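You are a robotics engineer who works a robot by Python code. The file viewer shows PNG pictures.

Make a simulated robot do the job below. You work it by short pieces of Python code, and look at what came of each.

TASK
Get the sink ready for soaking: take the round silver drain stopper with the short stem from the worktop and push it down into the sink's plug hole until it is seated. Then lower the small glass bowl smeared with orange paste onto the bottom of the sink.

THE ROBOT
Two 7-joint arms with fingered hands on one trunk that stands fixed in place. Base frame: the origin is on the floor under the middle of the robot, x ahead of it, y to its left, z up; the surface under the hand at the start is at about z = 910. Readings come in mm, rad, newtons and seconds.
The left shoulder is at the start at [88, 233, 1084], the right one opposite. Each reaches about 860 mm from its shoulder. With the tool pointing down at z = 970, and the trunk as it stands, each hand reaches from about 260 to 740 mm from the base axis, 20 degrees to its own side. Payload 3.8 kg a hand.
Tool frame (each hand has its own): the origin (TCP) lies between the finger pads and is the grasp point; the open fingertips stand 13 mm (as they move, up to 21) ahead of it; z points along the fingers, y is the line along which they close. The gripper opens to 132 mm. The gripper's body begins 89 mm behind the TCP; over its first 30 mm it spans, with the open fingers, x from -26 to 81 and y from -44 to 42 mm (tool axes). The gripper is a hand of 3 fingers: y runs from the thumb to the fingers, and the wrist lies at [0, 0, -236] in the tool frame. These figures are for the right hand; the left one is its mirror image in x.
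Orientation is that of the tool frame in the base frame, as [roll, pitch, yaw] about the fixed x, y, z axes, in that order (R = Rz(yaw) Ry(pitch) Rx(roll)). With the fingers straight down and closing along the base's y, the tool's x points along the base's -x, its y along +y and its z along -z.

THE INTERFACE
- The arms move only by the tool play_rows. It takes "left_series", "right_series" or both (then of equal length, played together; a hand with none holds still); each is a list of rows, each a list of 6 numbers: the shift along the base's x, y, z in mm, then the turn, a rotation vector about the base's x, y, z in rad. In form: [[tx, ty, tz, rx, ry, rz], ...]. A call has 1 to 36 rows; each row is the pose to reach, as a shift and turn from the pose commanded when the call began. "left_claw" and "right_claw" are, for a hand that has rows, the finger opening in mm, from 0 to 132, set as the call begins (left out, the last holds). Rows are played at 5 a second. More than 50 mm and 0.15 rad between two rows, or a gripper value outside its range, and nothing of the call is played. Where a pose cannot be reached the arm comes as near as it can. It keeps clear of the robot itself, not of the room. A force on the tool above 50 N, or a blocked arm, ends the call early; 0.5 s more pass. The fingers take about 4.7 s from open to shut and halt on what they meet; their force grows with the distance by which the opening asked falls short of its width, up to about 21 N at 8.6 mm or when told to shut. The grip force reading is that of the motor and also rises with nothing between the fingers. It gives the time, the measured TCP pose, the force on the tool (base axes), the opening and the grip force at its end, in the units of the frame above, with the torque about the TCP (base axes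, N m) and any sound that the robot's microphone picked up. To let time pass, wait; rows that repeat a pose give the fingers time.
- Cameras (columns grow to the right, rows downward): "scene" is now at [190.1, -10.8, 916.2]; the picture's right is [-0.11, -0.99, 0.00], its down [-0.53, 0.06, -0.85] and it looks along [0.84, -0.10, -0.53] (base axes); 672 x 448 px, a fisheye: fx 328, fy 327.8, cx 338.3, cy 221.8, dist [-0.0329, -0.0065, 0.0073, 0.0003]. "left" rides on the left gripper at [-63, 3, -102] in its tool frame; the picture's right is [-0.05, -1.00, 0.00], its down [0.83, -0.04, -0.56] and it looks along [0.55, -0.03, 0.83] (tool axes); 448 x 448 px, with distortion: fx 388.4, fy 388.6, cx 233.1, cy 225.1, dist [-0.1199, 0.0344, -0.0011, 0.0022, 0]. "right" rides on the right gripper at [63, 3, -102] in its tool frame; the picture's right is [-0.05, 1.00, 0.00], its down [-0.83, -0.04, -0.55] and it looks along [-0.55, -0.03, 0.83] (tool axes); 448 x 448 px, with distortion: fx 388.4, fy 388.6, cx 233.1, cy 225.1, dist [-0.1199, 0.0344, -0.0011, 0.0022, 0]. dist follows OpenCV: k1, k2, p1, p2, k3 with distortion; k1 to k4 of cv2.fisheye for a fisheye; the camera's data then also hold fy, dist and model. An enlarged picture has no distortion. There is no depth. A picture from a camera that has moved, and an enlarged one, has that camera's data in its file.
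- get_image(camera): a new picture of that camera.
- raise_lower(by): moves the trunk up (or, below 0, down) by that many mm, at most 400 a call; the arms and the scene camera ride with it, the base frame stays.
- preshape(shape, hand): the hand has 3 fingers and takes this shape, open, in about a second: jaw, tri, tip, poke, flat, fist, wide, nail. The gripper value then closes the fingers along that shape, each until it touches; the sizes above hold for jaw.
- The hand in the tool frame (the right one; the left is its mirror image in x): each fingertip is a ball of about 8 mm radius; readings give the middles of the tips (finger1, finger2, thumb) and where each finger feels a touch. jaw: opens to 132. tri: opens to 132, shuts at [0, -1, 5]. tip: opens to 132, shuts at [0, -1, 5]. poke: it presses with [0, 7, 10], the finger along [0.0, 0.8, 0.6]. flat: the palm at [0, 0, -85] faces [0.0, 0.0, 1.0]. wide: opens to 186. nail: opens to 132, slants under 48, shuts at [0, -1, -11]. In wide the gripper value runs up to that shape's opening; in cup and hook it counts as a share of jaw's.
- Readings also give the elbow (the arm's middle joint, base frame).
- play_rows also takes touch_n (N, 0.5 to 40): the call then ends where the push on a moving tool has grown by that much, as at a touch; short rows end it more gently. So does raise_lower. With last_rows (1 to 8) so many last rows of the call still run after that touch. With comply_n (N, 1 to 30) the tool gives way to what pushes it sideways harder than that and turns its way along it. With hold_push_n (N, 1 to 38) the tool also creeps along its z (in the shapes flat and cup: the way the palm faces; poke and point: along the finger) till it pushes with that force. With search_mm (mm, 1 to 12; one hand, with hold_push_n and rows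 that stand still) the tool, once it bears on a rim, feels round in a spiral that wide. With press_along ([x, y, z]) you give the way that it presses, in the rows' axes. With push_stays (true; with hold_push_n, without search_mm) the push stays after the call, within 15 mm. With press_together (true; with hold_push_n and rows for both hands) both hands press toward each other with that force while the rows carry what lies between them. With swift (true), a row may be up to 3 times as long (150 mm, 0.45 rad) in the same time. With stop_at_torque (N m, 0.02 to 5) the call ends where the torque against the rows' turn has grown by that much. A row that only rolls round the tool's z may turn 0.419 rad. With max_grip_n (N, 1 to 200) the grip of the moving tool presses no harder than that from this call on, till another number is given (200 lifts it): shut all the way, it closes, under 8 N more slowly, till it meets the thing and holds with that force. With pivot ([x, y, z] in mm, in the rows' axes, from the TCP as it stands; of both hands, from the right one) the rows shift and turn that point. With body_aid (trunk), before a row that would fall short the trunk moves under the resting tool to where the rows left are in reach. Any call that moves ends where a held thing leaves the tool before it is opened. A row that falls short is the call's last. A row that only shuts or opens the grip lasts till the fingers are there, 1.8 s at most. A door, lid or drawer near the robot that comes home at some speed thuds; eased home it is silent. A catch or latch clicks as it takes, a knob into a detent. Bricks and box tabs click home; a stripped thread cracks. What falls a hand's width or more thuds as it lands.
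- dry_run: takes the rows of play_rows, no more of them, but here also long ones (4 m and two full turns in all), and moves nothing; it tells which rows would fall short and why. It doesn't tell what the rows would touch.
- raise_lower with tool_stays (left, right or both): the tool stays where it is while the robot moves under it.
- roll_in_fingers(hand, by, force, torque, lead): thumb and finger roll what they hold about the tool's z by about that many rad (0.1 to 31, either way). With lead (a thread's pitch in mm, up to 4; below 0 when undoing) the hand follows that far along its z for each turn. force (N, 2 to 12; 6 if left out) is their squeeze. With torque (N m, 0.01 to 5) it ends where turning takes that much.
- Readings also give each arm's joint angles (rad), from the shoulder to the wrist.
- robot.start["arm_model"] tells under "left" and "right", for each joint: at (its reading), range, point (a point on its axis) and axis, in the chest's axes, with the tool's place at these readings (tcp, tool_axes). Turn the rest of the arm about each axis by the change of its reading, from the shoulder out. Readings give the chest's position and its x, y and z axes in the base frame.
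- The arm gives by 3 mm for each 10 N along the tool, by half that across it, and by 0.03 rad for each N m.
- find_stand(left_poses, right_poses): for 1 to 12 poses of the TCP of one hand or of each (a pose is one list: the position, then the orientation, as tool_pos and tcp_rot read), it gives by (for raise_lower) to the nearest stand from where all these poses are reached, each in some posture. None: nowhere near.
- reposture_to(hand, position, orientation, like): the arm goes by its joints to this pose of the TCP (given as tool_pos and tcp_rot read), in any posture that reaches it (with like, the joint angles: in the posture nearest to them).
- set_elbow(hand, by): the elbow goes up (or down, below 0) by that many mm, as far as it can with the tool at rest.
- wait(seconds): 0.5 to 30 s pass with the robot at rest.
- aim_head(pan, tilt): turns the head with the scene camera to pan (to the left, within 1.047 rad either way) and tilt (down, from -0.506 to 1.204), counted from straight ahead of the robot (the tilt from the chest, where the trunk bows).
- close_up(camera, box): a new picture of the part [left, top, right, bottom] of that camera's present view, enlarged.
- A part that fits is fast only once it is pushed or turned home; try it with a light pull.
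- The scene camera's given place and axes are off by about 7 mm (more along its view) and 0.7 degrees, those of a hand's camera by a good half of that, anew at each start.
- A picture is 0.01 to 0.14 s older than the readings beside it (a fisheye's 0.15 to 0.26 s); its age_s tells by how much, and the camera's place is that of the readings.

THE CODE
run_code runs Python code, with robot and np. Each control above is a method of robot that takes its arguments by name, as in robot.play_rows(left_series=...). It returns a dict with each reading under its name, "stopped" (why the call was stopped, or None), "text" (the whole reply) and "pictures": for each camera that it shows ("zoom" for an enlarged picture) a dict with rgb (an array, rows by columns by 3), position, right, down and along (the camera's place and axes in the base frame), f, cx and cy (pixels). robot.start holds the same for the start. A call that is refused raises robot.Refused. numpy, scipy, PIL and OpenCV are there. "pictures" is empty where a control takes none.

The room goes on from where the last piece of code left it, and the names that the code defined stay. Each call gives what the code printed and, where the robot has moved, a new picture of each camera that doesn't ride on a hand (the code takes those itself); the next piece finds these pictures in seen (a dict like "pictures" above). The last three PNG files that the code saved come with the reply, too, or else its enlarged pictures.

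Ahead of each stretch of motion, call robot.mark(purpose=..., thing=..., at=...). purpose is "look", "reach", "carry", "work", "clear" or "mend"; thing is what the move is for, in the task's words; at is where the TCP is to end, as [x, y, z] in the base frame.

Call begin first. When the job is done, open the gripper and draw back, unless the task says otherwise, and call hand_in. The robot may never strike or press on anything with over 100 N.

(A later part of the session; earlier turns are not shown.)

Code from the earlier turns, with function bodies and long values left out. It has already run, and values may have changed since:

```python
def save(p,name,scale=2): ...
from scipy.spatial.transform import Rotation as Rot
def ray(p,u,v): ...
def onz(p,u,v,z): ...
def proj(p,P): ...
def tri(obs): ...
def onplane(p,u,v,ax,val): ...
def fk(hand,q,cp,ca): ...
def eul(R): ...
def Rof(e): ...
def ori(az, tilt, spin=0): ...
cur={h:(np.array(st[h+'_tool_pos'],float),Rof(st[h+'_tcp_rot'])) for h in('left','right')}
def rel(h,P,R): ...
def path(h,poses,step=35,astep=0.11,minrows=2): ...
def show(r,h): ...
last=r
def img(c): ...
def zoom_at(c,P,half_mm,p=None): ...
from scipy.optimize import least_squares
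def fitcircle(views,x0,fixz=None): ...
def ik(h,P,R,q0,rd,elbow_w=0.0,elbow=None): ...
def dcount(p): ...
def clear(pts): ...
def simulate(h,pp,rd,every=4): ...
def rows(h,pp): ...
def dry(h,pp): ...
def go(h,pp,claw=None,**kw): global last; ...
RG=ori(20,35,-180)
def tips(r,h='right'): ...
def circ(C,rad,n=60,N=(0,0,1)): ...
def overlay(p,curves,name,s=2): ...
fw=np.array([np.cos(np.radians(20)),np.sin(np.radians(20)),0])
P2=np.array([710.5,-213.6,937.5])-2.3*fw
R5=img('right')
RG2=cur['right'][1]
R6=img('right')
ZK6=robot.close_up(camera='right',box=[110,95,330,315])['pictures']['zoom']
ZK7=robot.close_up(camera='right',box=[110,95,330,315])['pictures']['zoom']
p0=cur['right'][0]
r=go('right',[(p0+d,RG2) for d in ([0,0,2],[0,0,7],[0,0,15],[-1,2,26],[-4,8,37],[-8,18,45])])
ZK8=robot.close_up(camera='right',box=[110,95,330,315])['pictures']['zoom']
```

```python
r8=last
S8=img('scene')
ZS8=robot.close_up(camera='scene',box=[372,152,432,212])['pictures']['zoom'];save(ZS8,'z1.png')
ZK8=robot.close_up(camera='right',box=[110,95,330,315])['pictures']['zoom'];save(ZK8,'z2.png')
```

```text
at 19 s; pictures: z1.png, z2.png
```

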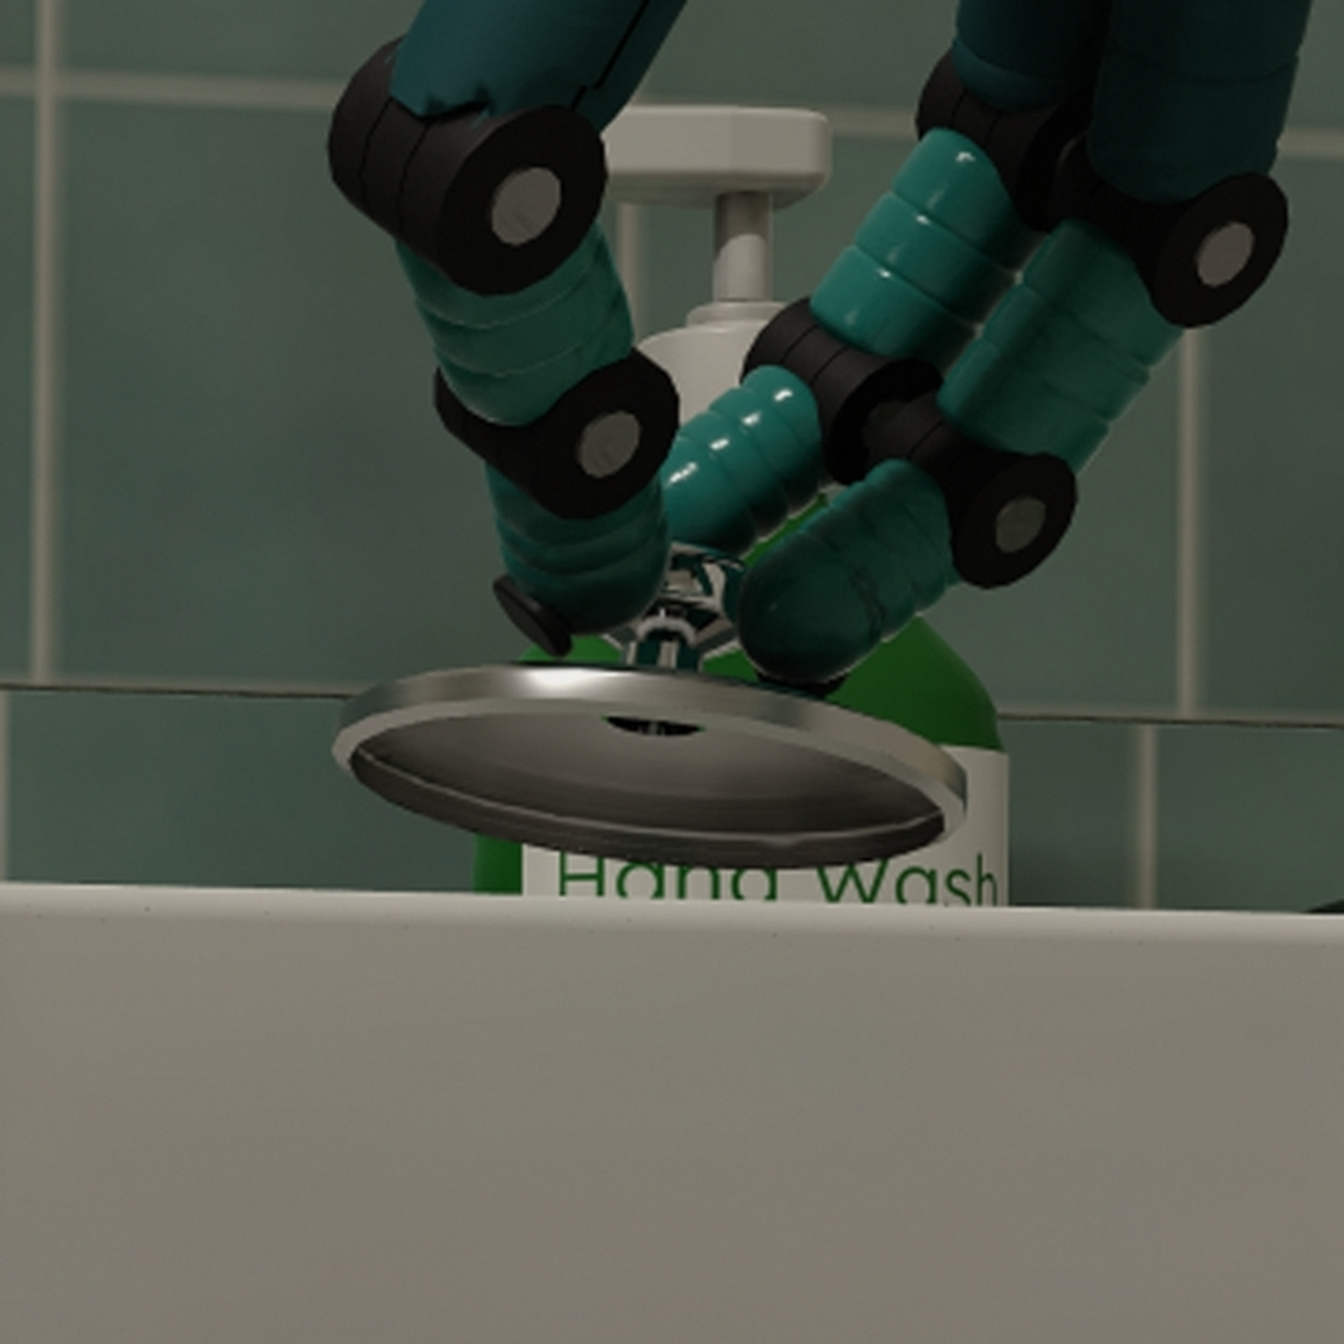

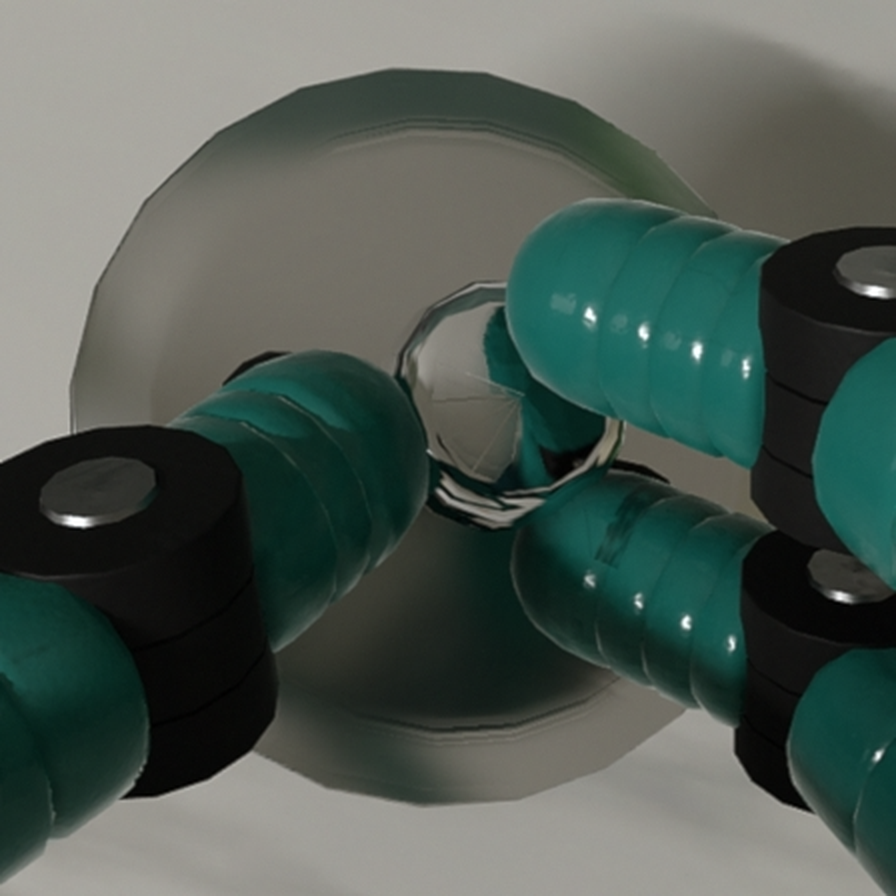

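```python
def fit3d(p,pts,C0,rad,s=2,N0=(0,0)):
    def res(x):
        N=np.array([x[3],x[4],1.]);N/=np.linalg.norm(N);out=[]
        c=proj(p,circ(x[:3],rad,720,N))
        for u,v in pts:
            q=np.array([(u+.5)/s-.5,(v+.5)/s-.5]);d=np.linalg.norm(c[:-1]-q,axis=1);i=d.argmin()
            t=c[i+1]-c[i];t/=np.linalg.norm(t);e=q-c[i];out.append(t[0]*e[1]-t[1]*e[0])
        return out
    o=least_squares(res,np.r_[C0,N0],x_scale=[1,1,1,.02,.02],diff_step=None)
    N=np.array([o.x[3],o.x[4],1.]);return o.x[:3],N/np.linalg.norm(N),np.abs(o.fun).max()
pts=[(333,748),(366,716),(440,700),(530,697),(650,706),(780,729),(880,758),(945,790),(963,812),(940,840),(880,857),(800,865),(700,863),(600,853),(480,832),(400,805),(352,775)]
Cs,Ns,e=fit3d(ZS8,pts,[700,-196,955],34,N0=(0.05,-0.1));print(Cs,Ns,e,np.degrees(np.arccos(Ns[2])))
# hand camera: disc and knob before and after the lift
d6=[(112,322),(165,226),(232,157),(322,106),(413,80),(516,78),(615,101),(700,152),(95,412),(245,752),(338,803),(438,823),(545,818),(640,785)]
d8=[(71,386),(94,288),(145,201),(217,132),(302,87),(395,69),(490,73),(577,101),(652,149),(328,786),(425,805),(524,797),(612,764),(685,712)]
c6=fitcircle([(ZK7,d6)],[713,-213,914,34],914.5);print(c6); k6=onz(ZK7,492/2,423/2,937);print(k6)
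for z in (955,957,959): print(fitcircle([(ZK8,d8)],[703,-195,z,34],z),onz(ZK8,522/2,395/2,z+22.3))
```

```text
[ 708.825 -202.553  948.966] [ 0.091 -0.173  0.981] 1.4256262052152153 11.267598548895657
(array([ 711.567, -212.899,  914.5  ,   34.622]), np.float64(0.27466217289487105))
[ 711.363 -212.548  937.   ]
(array([ 703.895, -190.561,  955.   ,   34.985]), np.float64(0.5671642274246196)) [ 706.738 -195.561  977.3  ]
(array([ 703.693, -190.533,  957.   ,   34.505]), np.float64(0.5593895317390931)) [ 706.453 -195.446  979.3  ]
(array([ 703.49 , -190.504,  959.   ,   34.026]), np.float64(0.5516148359269195)) [ 706.167 -195.332  981.3  ]
at 19 s; pictures: none, as the robot has not moved
```

```python
N=np.array([0.10,-0.18,0.978]);N/=np.linalg.norm(N)
ax=np.cross(N,[0,0,1]);Rl=Rot.from_rotvec(ax/np.linalg.norm(ax)*np.arccos(N[2])).as_matrix()@Rof(r8['right_tcp_rot'])
print(Rl[:,2],np.degrees(np.arccos(-Rl[2,2])),np.degrees(np.arctan2(Rl[1,2],Rl[0,2])))
def Rz(a): return Rot.from_euler('z',a,degrees=True).as_matrix()
# stopper's bottom centre in the tool frame (camera offset allowed for)
Ctool=Rof(r8['right_tcp_rot']).T@(np.array([703.6+1.3,-190.5-2.4,957.5])-4*N-np.array(r8['right_tool_pos']));print(Ctool,Rl@Ctool)
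q0=np.array(last['right_joint angles'])
for up in (0,80,130,170):
  q,e,pts=ik('right',cur['right'][0],cur['right'][1],q0,last)
  for k in range(40):
      if pts[3][2]>=1088+up: break
      q,e,pts=ik('right',cur['right'][0],cur['right'][1],q,last,0.1,pts[3]+[0,0,10])
  rd=dict(last);rd['right_joint angles']=q;print('up',up,q.round(2),pts[3].round())
  for yaw in (36,48):
    Rd=Rz(yaw)@Rl
    simulate('right',path('right',[([655,0,985],Rz(yaw*.8)@Rl),([690,120,880],Rd),([725,158,790],Rd),([725,158,756],Rd)]),rd,every=100)
```

```text
[ 0.652 -0.031 -0.757] 40.78077369334357 -2.7525119799505524
[-11.04   -4.963  26.383] [  8.04   -1.393 -27.857]
up 0 [ 2.28  1.22 -1.27  1.51 -1.68  1.32 -1.12] [ 354. -417. 1095.]
0 [ 695. -181.  982.] [ 2.29  1.21 -1.27  1.54 -1.69  1.31 -1.11] 0.0 elbow [ 355. -415. 1096.] wrist [ 559. -210. 1173.] [177, 182]
17 [725. 158. 756.] [ 2.09  0.33 -1.43  0.91 -1.96  0.82 -1.44] 0.0 elbow [ 420. -166.  973.] wrist [596.  73. 935.] [58, 37]
0 [ 695. -182.  982.] [ 2.29  1.21 -1.27  1.54 -1.68  1.31 -1.13] 0.0 elbow [ 355. -416. 1095.] wrist [ 559. -213. 1173.] [176, 181]
17 [725. 158. 756.] [ 2.05  0.35 -1.35  0.86 -1.78  0.78 -1.84] 0.0 elbow [ 421. -176.  965.] wrist [616.  48. 935.] [50, 33]
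up 80 [ 2.73  1.2  -1.98  1.5  -1.38  0.99 -1.14] [ 324. -398. 1175.]
0 [ 695. -181.  982.] [ 2.74  1.19 -1.97  1.54 -1.39  0.98 -1.12] 0.0 elbow [ 325. -395. 1177.] wrist [ 559. -210. 1173.] [241, 258]
17 [725. 158. 756.] [ 2.3   0.31 -1.9   0.91 -1.56  0.59 -1.37] 0.0 elbow [ 415. -147. 1027.] wrist [596.  73. 935.] [109, 58]
0 [ 695. -182.  982.] [ 2.74  1.2  -1.97  1.54 -1.39  0.98 -1.14] 0.0 elbow [ 324. -397. 1176.] wrist [ 559. -213. 1173.] [241, 258]
17 [725. 158. 756.] [ 2.23  0.35 -1.78  0.86 -1.37  0.58 -1.84] 0.0 elbow [ 421. -165. 1011.] wrist [616.  48. 935.] [94, 53]
up 130 [ 2.97  1.08 -2.39  1.5  -1.1   0.78 -1.23] [ 308. -365. 1221.]
0 [ 695. -181.  982.] [ 2.97  1.08 -2.36  1.53 -1.14  0.78 -1.21] 0.0 elbow [ 307. -364. 1222.] wrist [ 559. -210. 1174.] [266, 259]
17 [725. 158. 756.] [ 2.38  0.26 -2.11  0.91 -1.33  0.48 -1.4 ] 0.0 elbow [ 408. -131. 1047.] wrist [596.  73. 935.] [126, 63]
0 [ 695. -182.  982.] [ 2.97  1.09 -2.36  1.53 -1.13  0.78 -1.23] 0.0 elbow [ 307. -365. 1222.] wrist [ 559. -213. 1173.] [266, 258]
17 [725. 158. 756.] [ 2.3   0.33 -1.96  0.86 -1.15  0.49 -1.89] 0.0 elbow [ 417. -154. 1029.] wrist [616.  48. 935.] [110, 61]
up 170 [ 2.97  1.08 -2.39  1.5  -1.1   0.78 -1.23] [ 308. -364. 1221.]
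0 [ 695. -181.  982.] [ 2.97  1.08 -2.36  1.53 -1.14  0.78 -1.21] 0.0 elbow [ 307. -364. 1222.] wrist [ 559. -210. 1174.] [266, 259]
17 [725. 158. 756.] [ 2.38  0.26 -2.11  0.91 -1.33  0.48 -1.4 ] 0.0 elbow [ 408. -131. 1047.] wrist [596.  73. 935.] [126, 63]
0 [ 695. -182.  982.] [ 2.97  1.09 -2.36  1.53 -1.13  0.78 -1.23] 0.0 elbow [ 307. -365. 1222.] wrist [ 559. -213. 1173.] [266, 258]
17 [725. 158. 756.] [ 2.3   0.33 -1.96  0.86 -1.15  0.49 -1.89] 0.0 elbow [ 417. -154. 1029.] wrist [616.  48. 935.] [110, 61]
at 19 s; pictures: none, as the robot has not moved
```

```python
Rd=Rz(36)@Rl
pp=path('right',[([668,-20,985],Rz(26)@Rl),([690,105,920],Rd),([716,150,830],Rd)],step=30,astep=0.08)
t=dry('right',pp+[([725,160,750],Rd)]);print(len(pp),t)
if t.startswith('every'):
    robot.mark(purpose='carry',thing='round silver drain stopper',at=[724,158,756])
    r=go('right',pp);r9=r
    R9=img('right');L9=img('left');save(L9,'l.png');save(R9,'r.png')
    ZK9=robot.close_up(camera='right',box=[110,95,330,315])['pictures']['zoom'];save(ZK9,'z2.png')
```

```text
18 every row is in reach
right fingertips at the last pose, as now bent (base frame): [[740.0, 164.0, 758.0], [732.0, 146.0, 744.0], [716.0, 166.0, 745.0]]
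stopped None clock 23.0
  tool_pos [714.8, 148.3, 830.3]
  tcp_rot [2.747, -0.617, 1.214]
  contact_force [0.7, 0.7, -0.7]
  ft_torque [-0.01, 0.0, -0.05]
  gripper_width 9.2
  grip_force 15.3
  fingertips [[12.7, 11.7, 5.0], [-12.2, 11.1, 4.9], [-0.7, -11.9, 2.3]]
  joint angles [2.155, 0.422, -1.325, 1.054, -1.953, 0.965, -1.433]
  elbow [426.0, -190.5, 1004.9]
  chest [56.8, 0.1, 994.6] [0.8388, 0.0, -0.5445]
  > right_touch: [[6.9, 9.5, 13.3], [-7.2, 8.2, 7.1], [-0.7, -6.2, 5.4]]
  > right joints allow a turn about the tool's z of: [4.887, -1.571]
at 23 s; pictures: scene, l.png, r.png, z2.png
```

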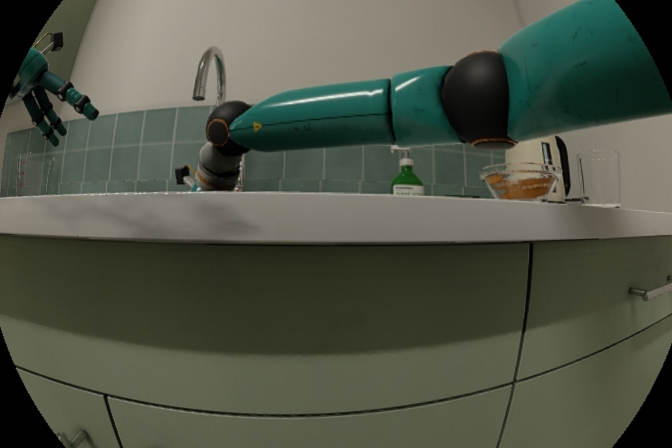

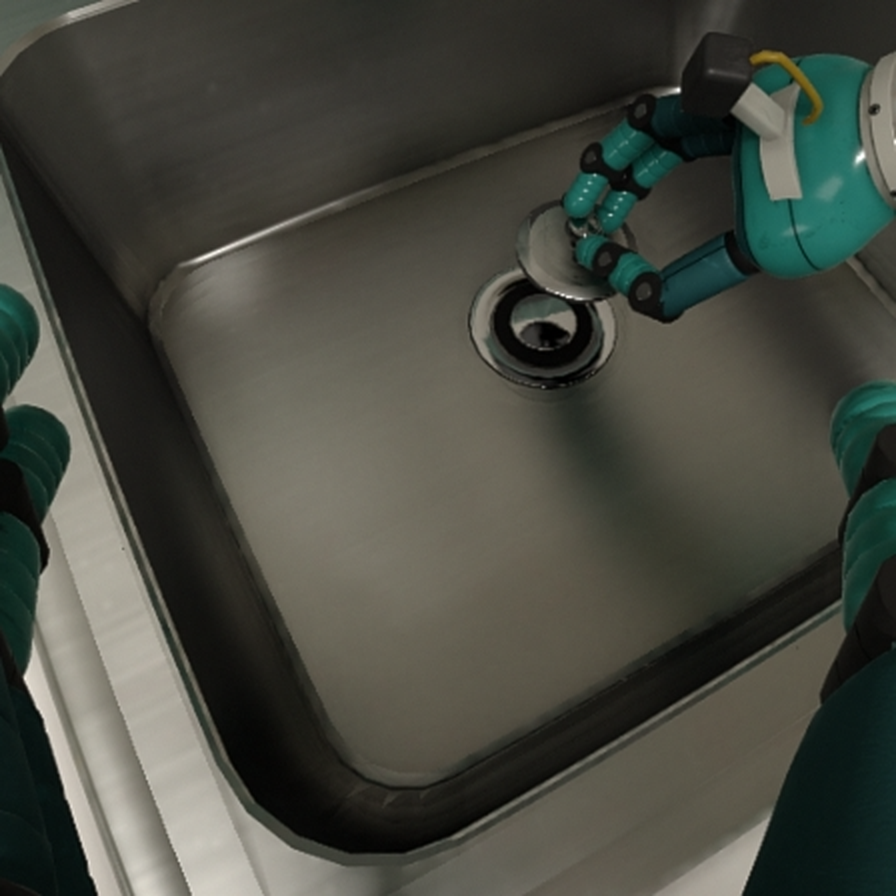

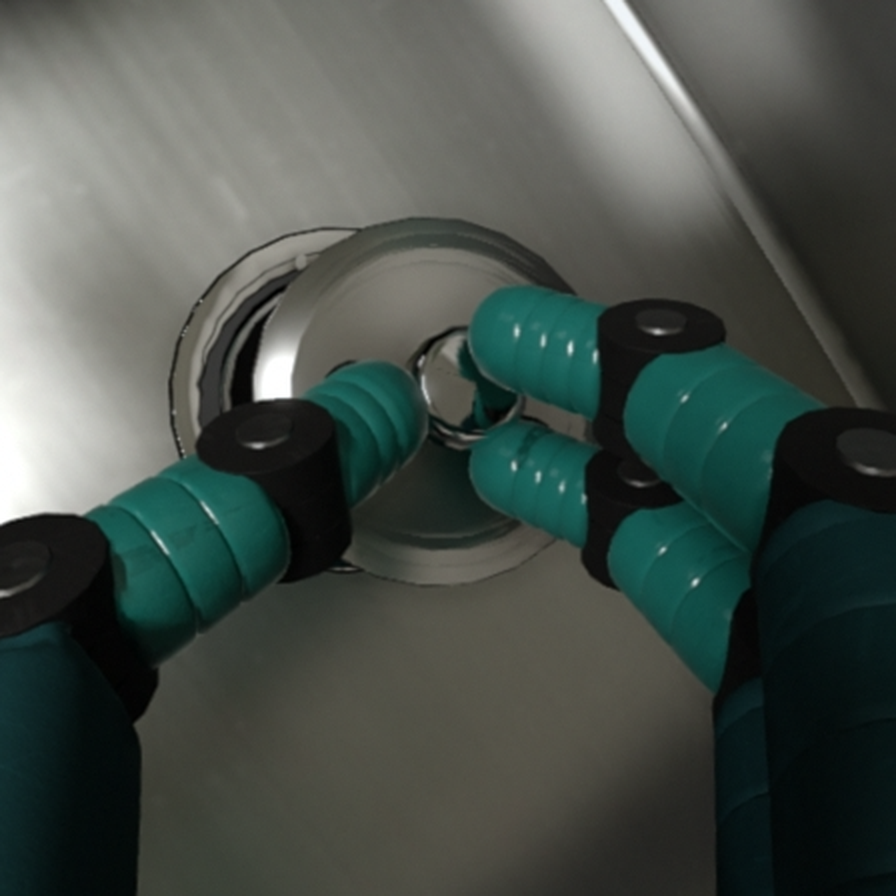

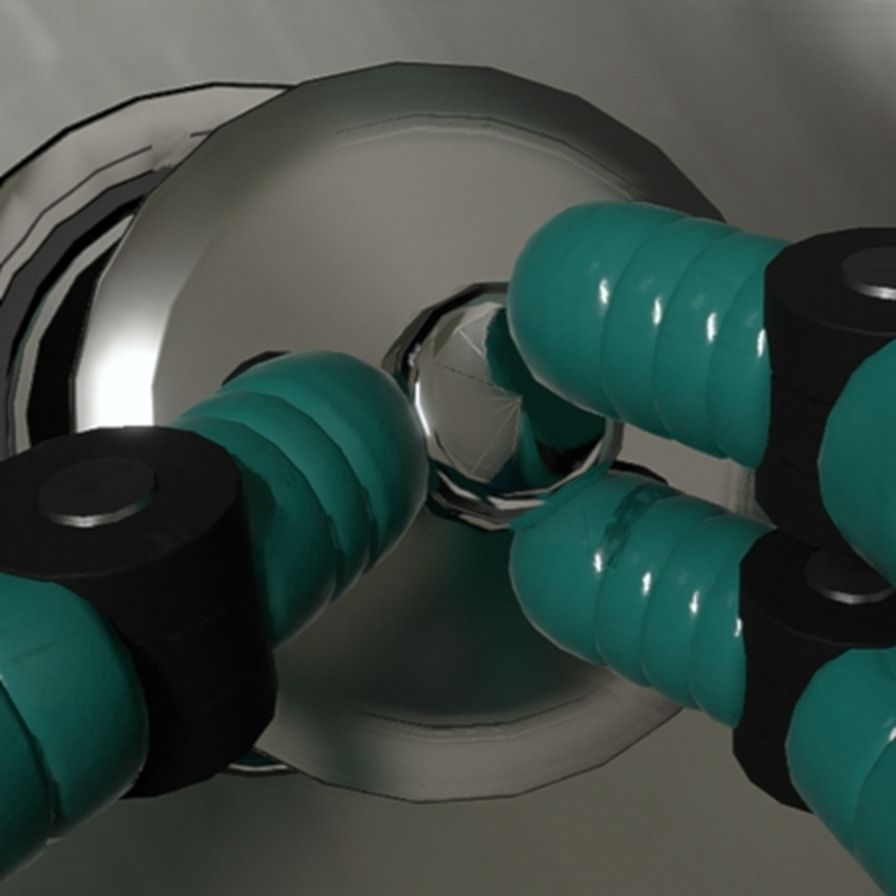

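```python
robot.mark(purpose='carry',thing='round silver drain stopper',at=[724,158,756])
r=robot.set_elbow(hand='right',by=100);last=r;show(r,'right');r10=r
ZK10=robot.close_up(camera='right',box=[70,80,320,330])['pictures']['zoom'];save(ZK10,'z1.png')
ZL10=robot.close_up(camera='left',box=[222,90,332,200])['pictures']['zoom'];save(ZL10,'z2.png')
simulate('right',path('right',[([722,162,750],Rd)],step=15),r,every=2)
```

```text
stopped None clock 24.7
  tool_pos [714.8, 148.2, 830.4]
  tcp_rot [2.743, -0.609, 1.215]
  contact_force [0.1, -0.6, 0.0]
  ft_torque [-0.06, -0.01, 0.01]
  gripper_width 9.1
  grip_force 15.2
  fingertips [[12.7, 11.7, 5.0], [-12.2, 11.1, 4.9], [-0.7, -11.9, 2.3]]
  joint angles [2.529, 0.363, -2.093, 1.045, -1.271, 0.545, -1.407]
  elbow [403.1, -150.9, 1100.6]
  chest [57.2, -0.3, 994.6] [0.839, 0.0001, -0.5442]
0 [716. 151. 824.] [ 2.52  0.35 -2.09  1.03 -1.27  0.54 -1.41] 0.0 elbow [ 402. -148. 1098.] wrist [ 587.   66. 1003.] [168, 115]
2 [718. 155. 797.] [ 2.47  0.31 -2.11  1.   -1.29  0.51 -1.39] 0.0 elbow [ 405. -140. 1081.] wrist [589.  70. 976.] [154, 94]
4 [721. 159. 769.] [ 2.42  0.27 -2.13  0.95 -1.31  0.48 -1.38] 0.0 elbow [ 406. -132. 1060.] wrist [591.  74. 948.] [138, 72]
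6 [722. 162. 750.] [ 2.38  0.24 -2.14  0.9  -1.32  0.47 -1.38] 0.0 elbow [ 407. -126. 1046.] wrist [593.  77. 929.] [125, 57]
at 25 s; pictures: scene, z1.png, z2.png
```

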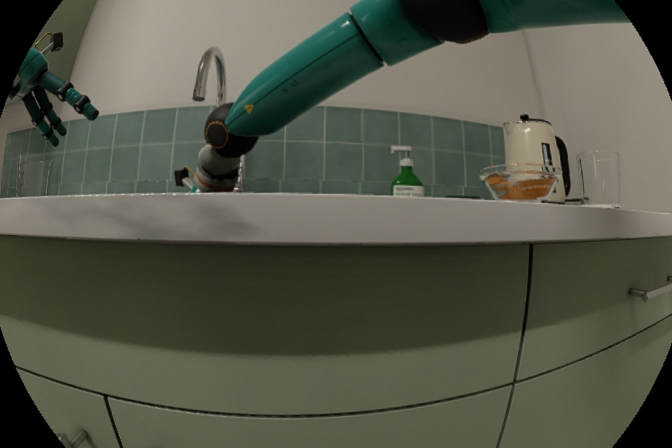

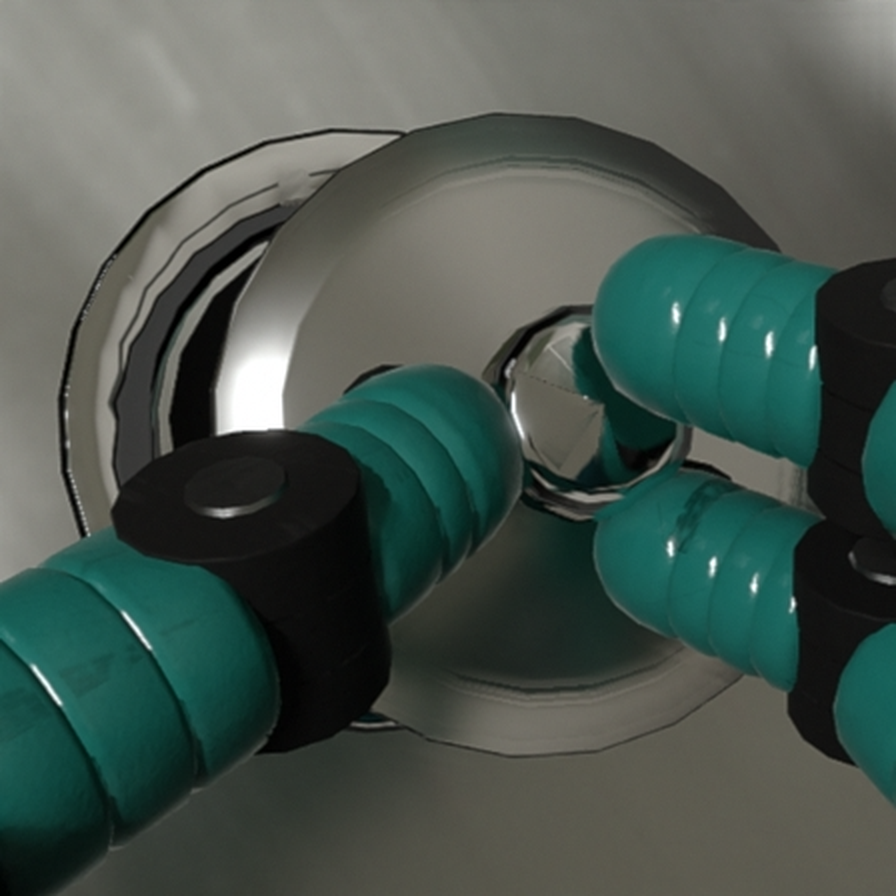

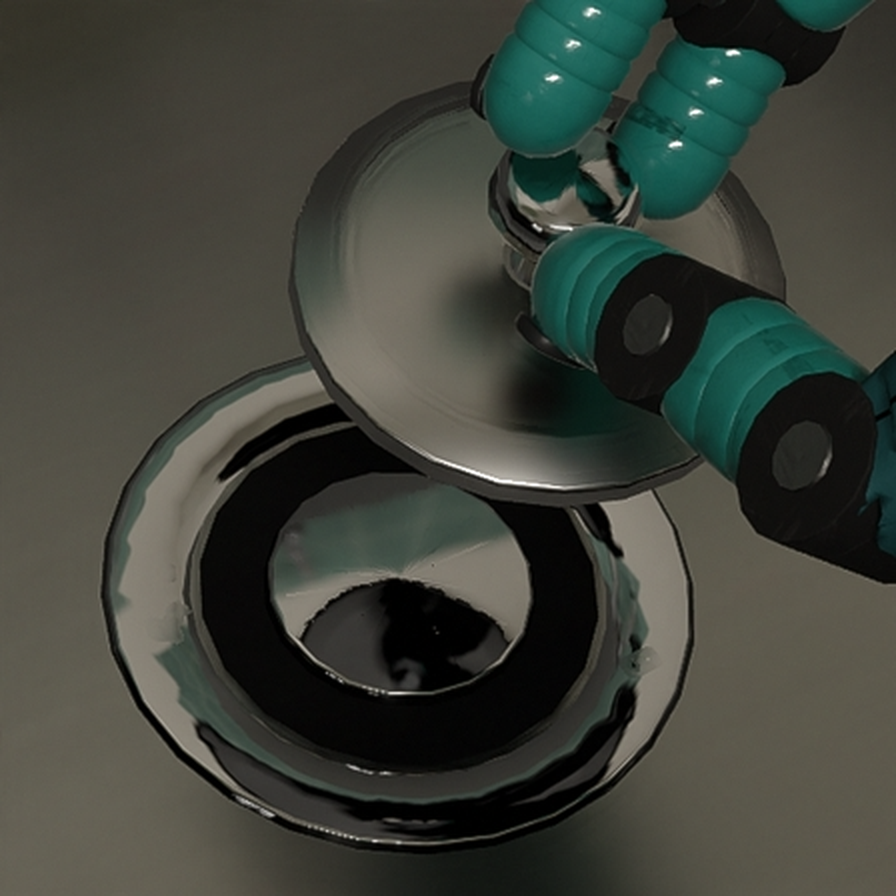

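```python
ringR=[(400,133),(330,128),(268,140),(205,168),(150,208),(103,262),(74,325),(59,395),(61,470),(78,530),(360,729),(390,730)]
ringL=[(300,356),(222,388),(160,437),(120,495),(102,590),(113,660),(150,725),(225,795),(330,840),(430,851),(535,835),(620,790),(675,712),(694,620),(680,540)]
discR=[(216,395),(235,305),(278,230),(338,170),(412,132),(495,114),(575,118),(655,143),(720,187),(430,740),(517,757),(603,752),(682,722),(740,680)]
discL=[(470,81),(400,101),(345,142),(308,195),(289,280),(303,345),(335,402),(400,458),(490,496),(570,504),(640,490),(700,463),(785,285),(770,228),(732,172)]
cr=fitcircle([(ZK10,ringR),(ZL10,ringL)],[730,162,735,46]);print('ring',cr)
cd=fitcircle([(ZK10,discR),(ZL10,discL)],[722,152,805,34]);print('disc',cd)
print('diff',cr[0]-cd[0]); print('model disc bottom',np.array(r10['right_tool_pos'])+Rof(r10['right_tcp_rot'])@Ctool)
print('knob',onz(ZK10,602/2,403/2,cd[0][2]+23))
for z in (725,730,735,740): print(z,fitcircle([(ZK10,ringR)],[730,162,z,46],z),fitcircle([(ZL10,ringL)],[730,162,z,46],z))
for z in (800,803,806): print(z,fitcircle([(ZK10,discR)],[722,152,z,34],z),fitcircle([(ZL10,discL)],[722,152,z,34],z))
print(fit3d(ZL10,discL,cd[0][:3],35))
```

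```text
ring (array([722.795, 165.418, 742.462,  45.915]), np.float64(3.6510820713324748))
disc (array([724.915, 151.841, 803.981,  35.259]), np.float64(3.382400064535709))
diff [ -2.121  13.577 -61.52   10.657]
model disc bottom [722.185 151.809 802.561]
knob [720.8   151.678 826.981]
725 (array([722.496, 164.795, 725.   ,  49.561]), np.float64(0.21912390989844255)) (array([733.158, 158.754, 725.   ,  47.457]), np.float64(0.8413013815790862))
730 (array([721.526, 164.629, 730.   ,  48.432]), np.float64(0.21413020186893306)) (array([730.626, 161.063, 730.   ,  46.882]), np.float64(0.8311037884215011))
735 (array([720.555, 164.463, 735.   ,  47.302]), np.float64(0.20913649381797939)) (array([728.095, 163.371, 735.   ,  46.307]), np.float64(0.8209061966652555))
740 (array([719.584, 164.297, 740.   ,  46.173]), np.float64(0.20414278578320477)) (array([725.563, 165.68 , 740.   ,  45.732]), np.float64(0.8107086041116176))
800 (array([723.222, 151.294, 800.   ,  36.298]), np.float64(0.19968247024176122)) (array([729.293, 150.808, 800.   ,  35.26 ]), np.float64(1.1682224728395312))
803 (array([722.322, 151.423, 803.   ,  35.543]), np.float64(0.19553393931137464)) (array([727.471, 152.571, 803.   ,  34.946]), np.float64(1.1578381008699665))
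806 (array([721.422, 151.552, 806.   ,  34.789]), np.float64(0.19138540745994703)) (array([725.649, 154.335, 806.   ,  34.633]), np.float64(1.1474537702351384))
(array([733.77 , 146.509, 792.81 ]), array([-0.069,  0.04 ,  0.997]), np.float64(0.9245257677110883))
at 25 s; pictures: none, as the robot has not moved
```

```python
robot.mark(purpose='carry',thing='round silver drain stopper',at=[712,161,768])
p0=cur['right'][0]
pp=path('right',[(p0+[-2,10,-28],Rd),(p0+[-2.5,12.6,-52],Rd)],step=10)
r=go('right',pp);r11=r
print(clear(fk('right',r['right_joint angles'],r['chest position'],r['chest axes'])[2]))
ZK11=robot.close_up(camera='right',box=[85,70,345,330])['pictures']['zoom'];save(ZK11,'z1.png')
ZL11=robot.close_up(camera='left',box=[227,115,317,205])['pictures']['zoom'];save(ZL11,'z2.png')
```

```text
stopped None clock 26.6
  tool_pos [713.1, 162.4, 779.0]
  tcp_rot [2.741, -0.609, 1.215]
  contact_force [0.9, -0.5, -0.2]
  ft_torque [0.0, -0.04, 0.0]
  gripper_width 9.1
  grip_force 14.6
  fingertips [[12.7, 11.7, 5.0], [-12.2, 11.1, 4.9], [-0.7, -11.9, 2.3]]
  joint angles [2.456, 0.283, -2.136, 0.991, -1.333, 0.482, -1.332]
  elbow [403.1, -130.9, 1071.5]
  chest [57.0, -0.2, 994.6] [0.8391, 0.0, -0.544]
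  > right_touch: [[6.5, 9.8, 13.7], [-6.9, 8.7, 7.1], [-0.9, -5.6, 4.9]]
  > right joints allow a turn about the tool's z of: [4.712, -1.571]
[148, 78]
at 27 s; pictures: scene, z1.png, z2.png
```

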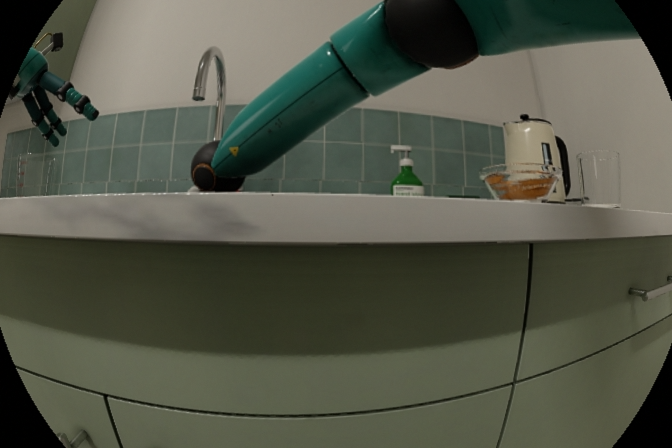

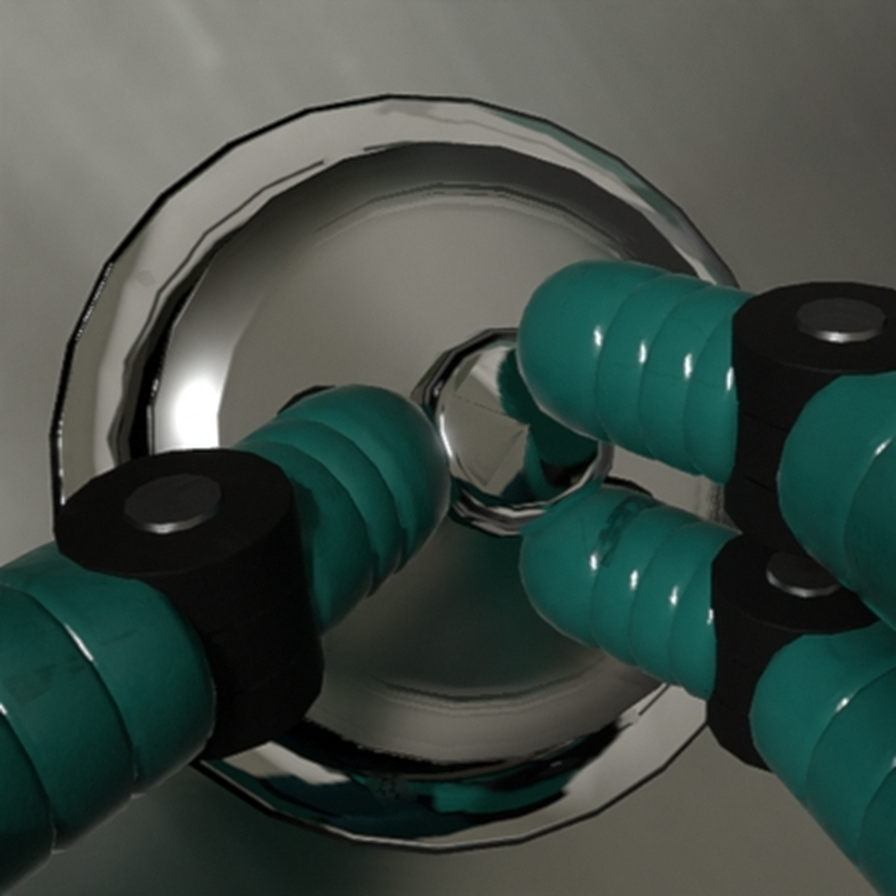

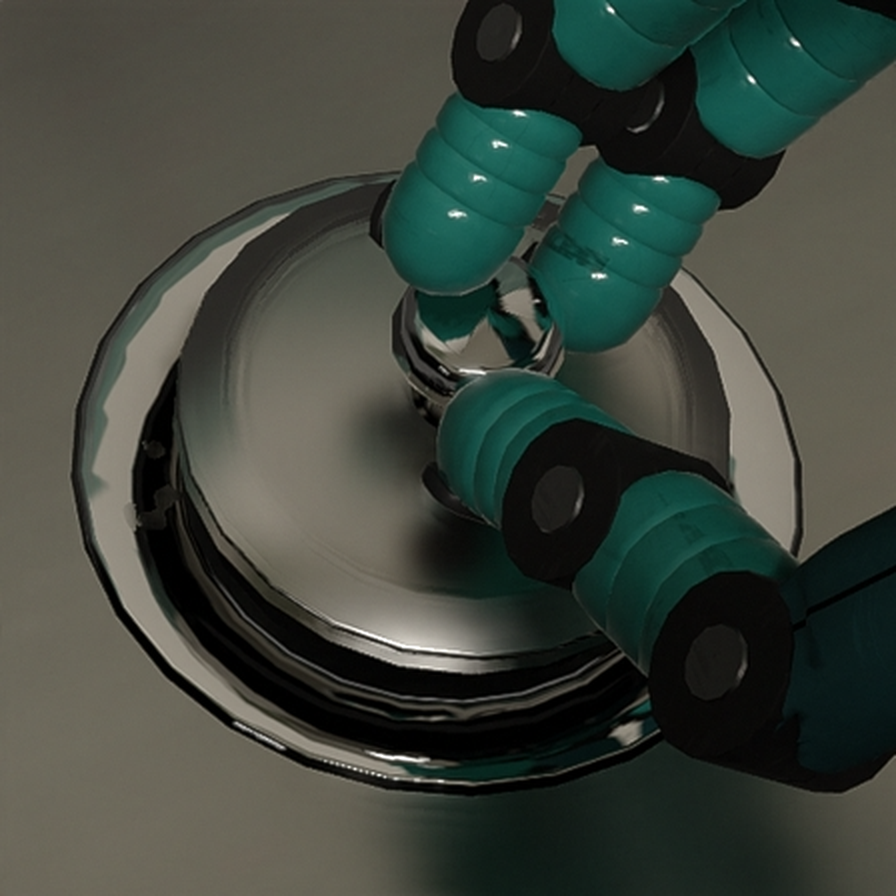

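```python
ringR=[(50,437),(66,345),(105,262),(160,194),(227,143),(305,110),(388,94),(472,99),(552,122),(624,160),(685,212),(730,275),(260,805),(345,840),(435,853),(525,843),(607,812),(676,763)]
discR=[(150,412),(168,327),(209,255),(268,197),(338,160),(418,143),(495,147),(572,171),(634,213),(357,742),(440,757),(522,752),(598,724),(660,684)]
ringL=[(72,470),(85,550),(133,636),(212,716),(316,772),(430,795),(540,787),(635,757),(803,520),(789,430),(742,328),(97,348),(150,275),(230,212),(330,178)]
discL=[(182,350),(207,290),(255,237),(320,200),(176,420),(192,505),(250,585),(345,645),(440,672),(540,667),(610,645),(730,410),(712,345),(672,288)]
for z in (741,743.5,746): print(z,fitcircle([(ZK11,ringR)],[720,162,z,46],z),fitcircle([(ZL11,ringL)],[720,162,z,46],z))
for z in (752,754.6,757): print(z,fitcircle([(ZK11,discR)],[722,162,z,34],z),fitcircle([(ZL11,discL)],[722,162,z,34],z))
print('knob',onz(ZK11,527/2,425/2,777.4))
```

```text
741 (array([719.891, 164.8  , 741.   ,  46.681]), np.float64(0.49897349744716024)) (array([725.206, 166.352, 741.   ,  45.633]), np.float64(0.4315731678391117))
743.5 (array([719.191, 164.906, 743.5  ,  45.918]), np.float64(0.490825624233878)) (array([723.939, 167.505, 743.5  ,  45.345]), np.float64(0.4288533973537767))
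746 (array([718.49 , 165.012, 746.   ,  45.156]), np.float64(0.4826777885855478)) (array([722.671, 168.658, 746.   ,  45.057]), np.float64(0.4261336267608513))
752 (array([719.912, 166.02 , 752.   ,  35.51 ]), np.float64(0.296671703968741)) (array([724.857, 165.944, 752.   ,  34.888]), np.float64(1.0136222295238682))
754.6 (array([719.127, 166.117, 754.6  ,  34.861]), np.float64(0.29124350956983847)) (array([723.504, 167.18 , 754.6  ,  34.653]), np.float64(1.0067894343255475))
757 (array([718.402, 166.206, 757.   ,  34.261]), np.float64(0.28623286906398704)) (array([722.255, 168.321, 757.   ,  34.436]), np.float64(1.000482292246808))
knob [717.993 165.418 777.4  ]
at 27 s; pictures: none, as the robot has not moved
```

```python
p0=cur['right'][0]
pp=[]
for i,dz in enumerate([-2.5,-5,-7,-8.5,-10,-11.5,-13,-14.5,-16,-17.5,-19,-20.5]):
    f=min(1,(i+1)/2)
    pp.append((p0+[1.1*f,-0.9*f,dz],Rot.from_rotvec([0,0.035*f,0]).as_matrix()@Rd))
r=go('right',pp,touch_n=4);r12=r
ZK12=robot.close_up(camera='right',box=[85,70,345,330])['pictures']['zoom'];save(ZK12,'z1.png')
ZL12=robot.close_up(camera='left',box=[227,115,317,205])['pictures']['zoom'];save(ZL12,'z2.png')
```

```text
stopped stopped in row 9 (right hand): the force on the tool changed by as much as was asked; the commanded pose now lies on the row's line, as far along as the tool got clock 28.9
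  tool_pos [715.3, 160.2, 768.1]
  tcp_rot [2.781, -0.602, 1.193]
  contact_force [-0.3, 0.7, 1.1]
  ft_torque [-0.01, 0.02, -0.02]
  gripper_width 9.2
  grip_force 15.2
  fingertips [[12.7, 11.7, 5.0], [-12.2, 11.1, 4.9], [-0.7, -11.9, 2.3]]
  joint angles [2.41, 0.283, -2.093, 0.946, -1.297, 0.51, -1.405]
  elbow [407.3, -138.4, 1057.1]
  chest [56.9, -0.2, 994.6] [0.8391, 0.0, -0.5439]
  > right_touch: [[6.8, 10.2, 12.5], [-6.7, 8.0, 7.4], [0.2, -5.6, 4.8]]
  > right joints allow a turn about the tool's z of: [4.712, -1.571]
  > stopped in row 9 (right hand): the force on the tool changed by as much as was asked; the commanded pose now lies on the row's line, as far along as the tool got
at 29 s; pictures: scene, z1.png, z2.png
```

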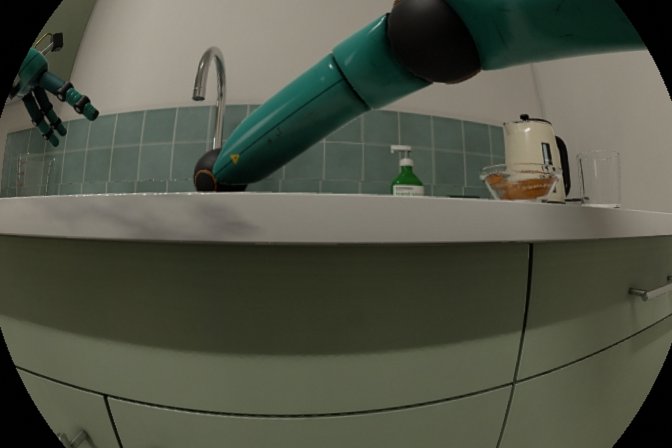

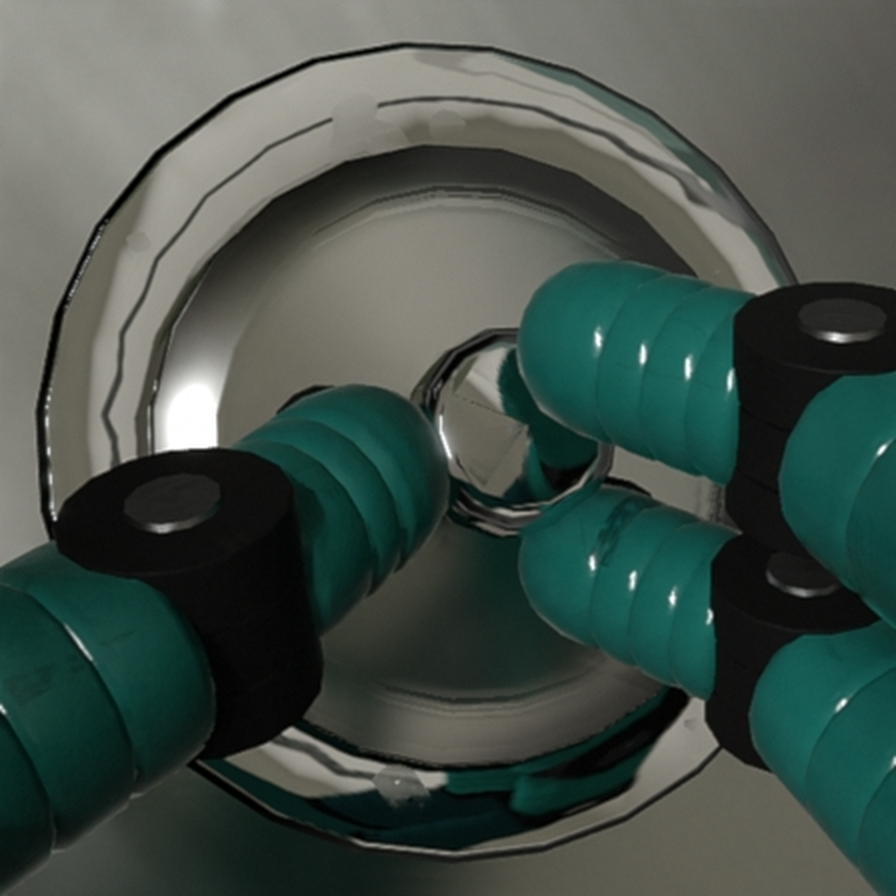

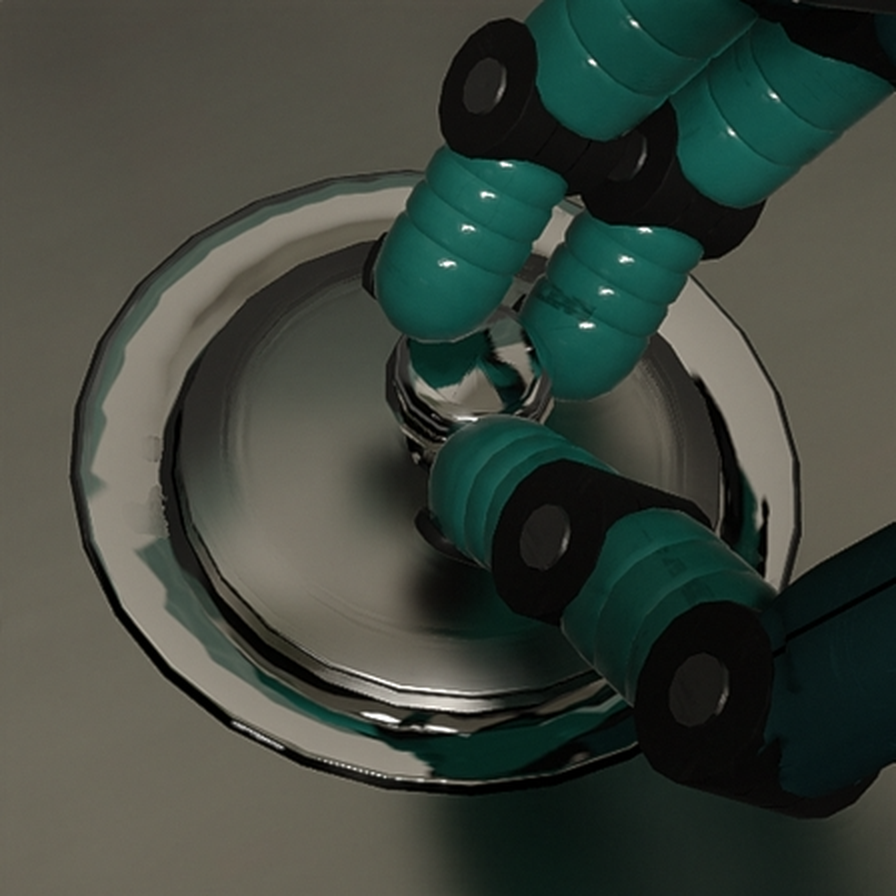

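```python
ringR=[(36,405),(55,310),(97,222),(156,150),(230,94),(315,58),(405,42),(495,47),(580,72),(660,114),(726,171),(777,240),(262,808),(355,846),(452,860),(548,849),(635,817),(708,765)]
discR=[(149,414),(167,329),(208,257),(267,198),(338,162),(416,146),(495,148),(572,173),(634,215),(357,743),(440,759),(522,754),(598,726),(660,686)]
a=fitcircle([(ZK12,ringR)],[720,162,743.5,46],743.5);b=fitcircle([(ZK12,discR)],[720,162,743.7,35],743.7);print(a,b)
d=np.clip(a[0][:2]-b[0][:2],-1.5,1.5)*0.8;print(d)
robot.mark(purpose='work',thing='round silver drain stopper',at=[715,161,765])
p0,Rc=cur['right']
r=go('right',[(p0+[d[0],d[1],0],Rc)]*12,hold_push_n=22,press_along=[0,0,-1]);r13=r
print(clear(fk('right',r['right_joint angles'],r['chest position'],r['chest axes'])[2]))
ZK13=robot.close_up(camera='right',box=[85,70,345,330])['pictures']['zoom'];save(ZK13,'z1.png')
ZL13=robot.close_up(camera='left',box=[227,115,317,205])['pictures']['zoom'];save(ZL13,'z2.png')
```

```text
(array([719.169, 165.707, 743.5  ,  45.582]), np.float64(0.42279046662486053)) (array([718.446, 165.539, 743.7  ,  34.337]), np.float64(0.40281931722944364))
[0.578 0.135]
stopped None clock 31.4
  tool_pos [713.8, 162.2, 766.4]
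  tcp_rot [2.763, -0.62, 1.205]
  contact_force [-4.9, -2.0, 22.2]
  ft_torque [0.0, -0.22, -0.02]
  gripper_width 10.8
  grip_force 14.8
  fingertips [[11.7, 12.1, 4.1], [-12.2, 11.1, 4.9], [-0.5, -10.8, 2.7]]
  joint angles [2.41, 0.279, -2.114, 0.956, -1.326, 0.475, -1.365]
  elbow [406.0, -133.9, 1060.2]
  chest [54.4, -0.2, 994.7] [0.8403, 0.0003, -0.5422]
  > right_mean force: [-4.66, -1.54, 19.25]
  > right_touch: [[6.0, 10.4, 11.1], [-7.6, 8.3, 6.7], [0.5, -6.2, 5.2]]
  > right joints allow a turn about the tool's z of: [4.712, -1.571]
[136, 68]
at 31 s; pictures: scene, z1.png, z2.png
```

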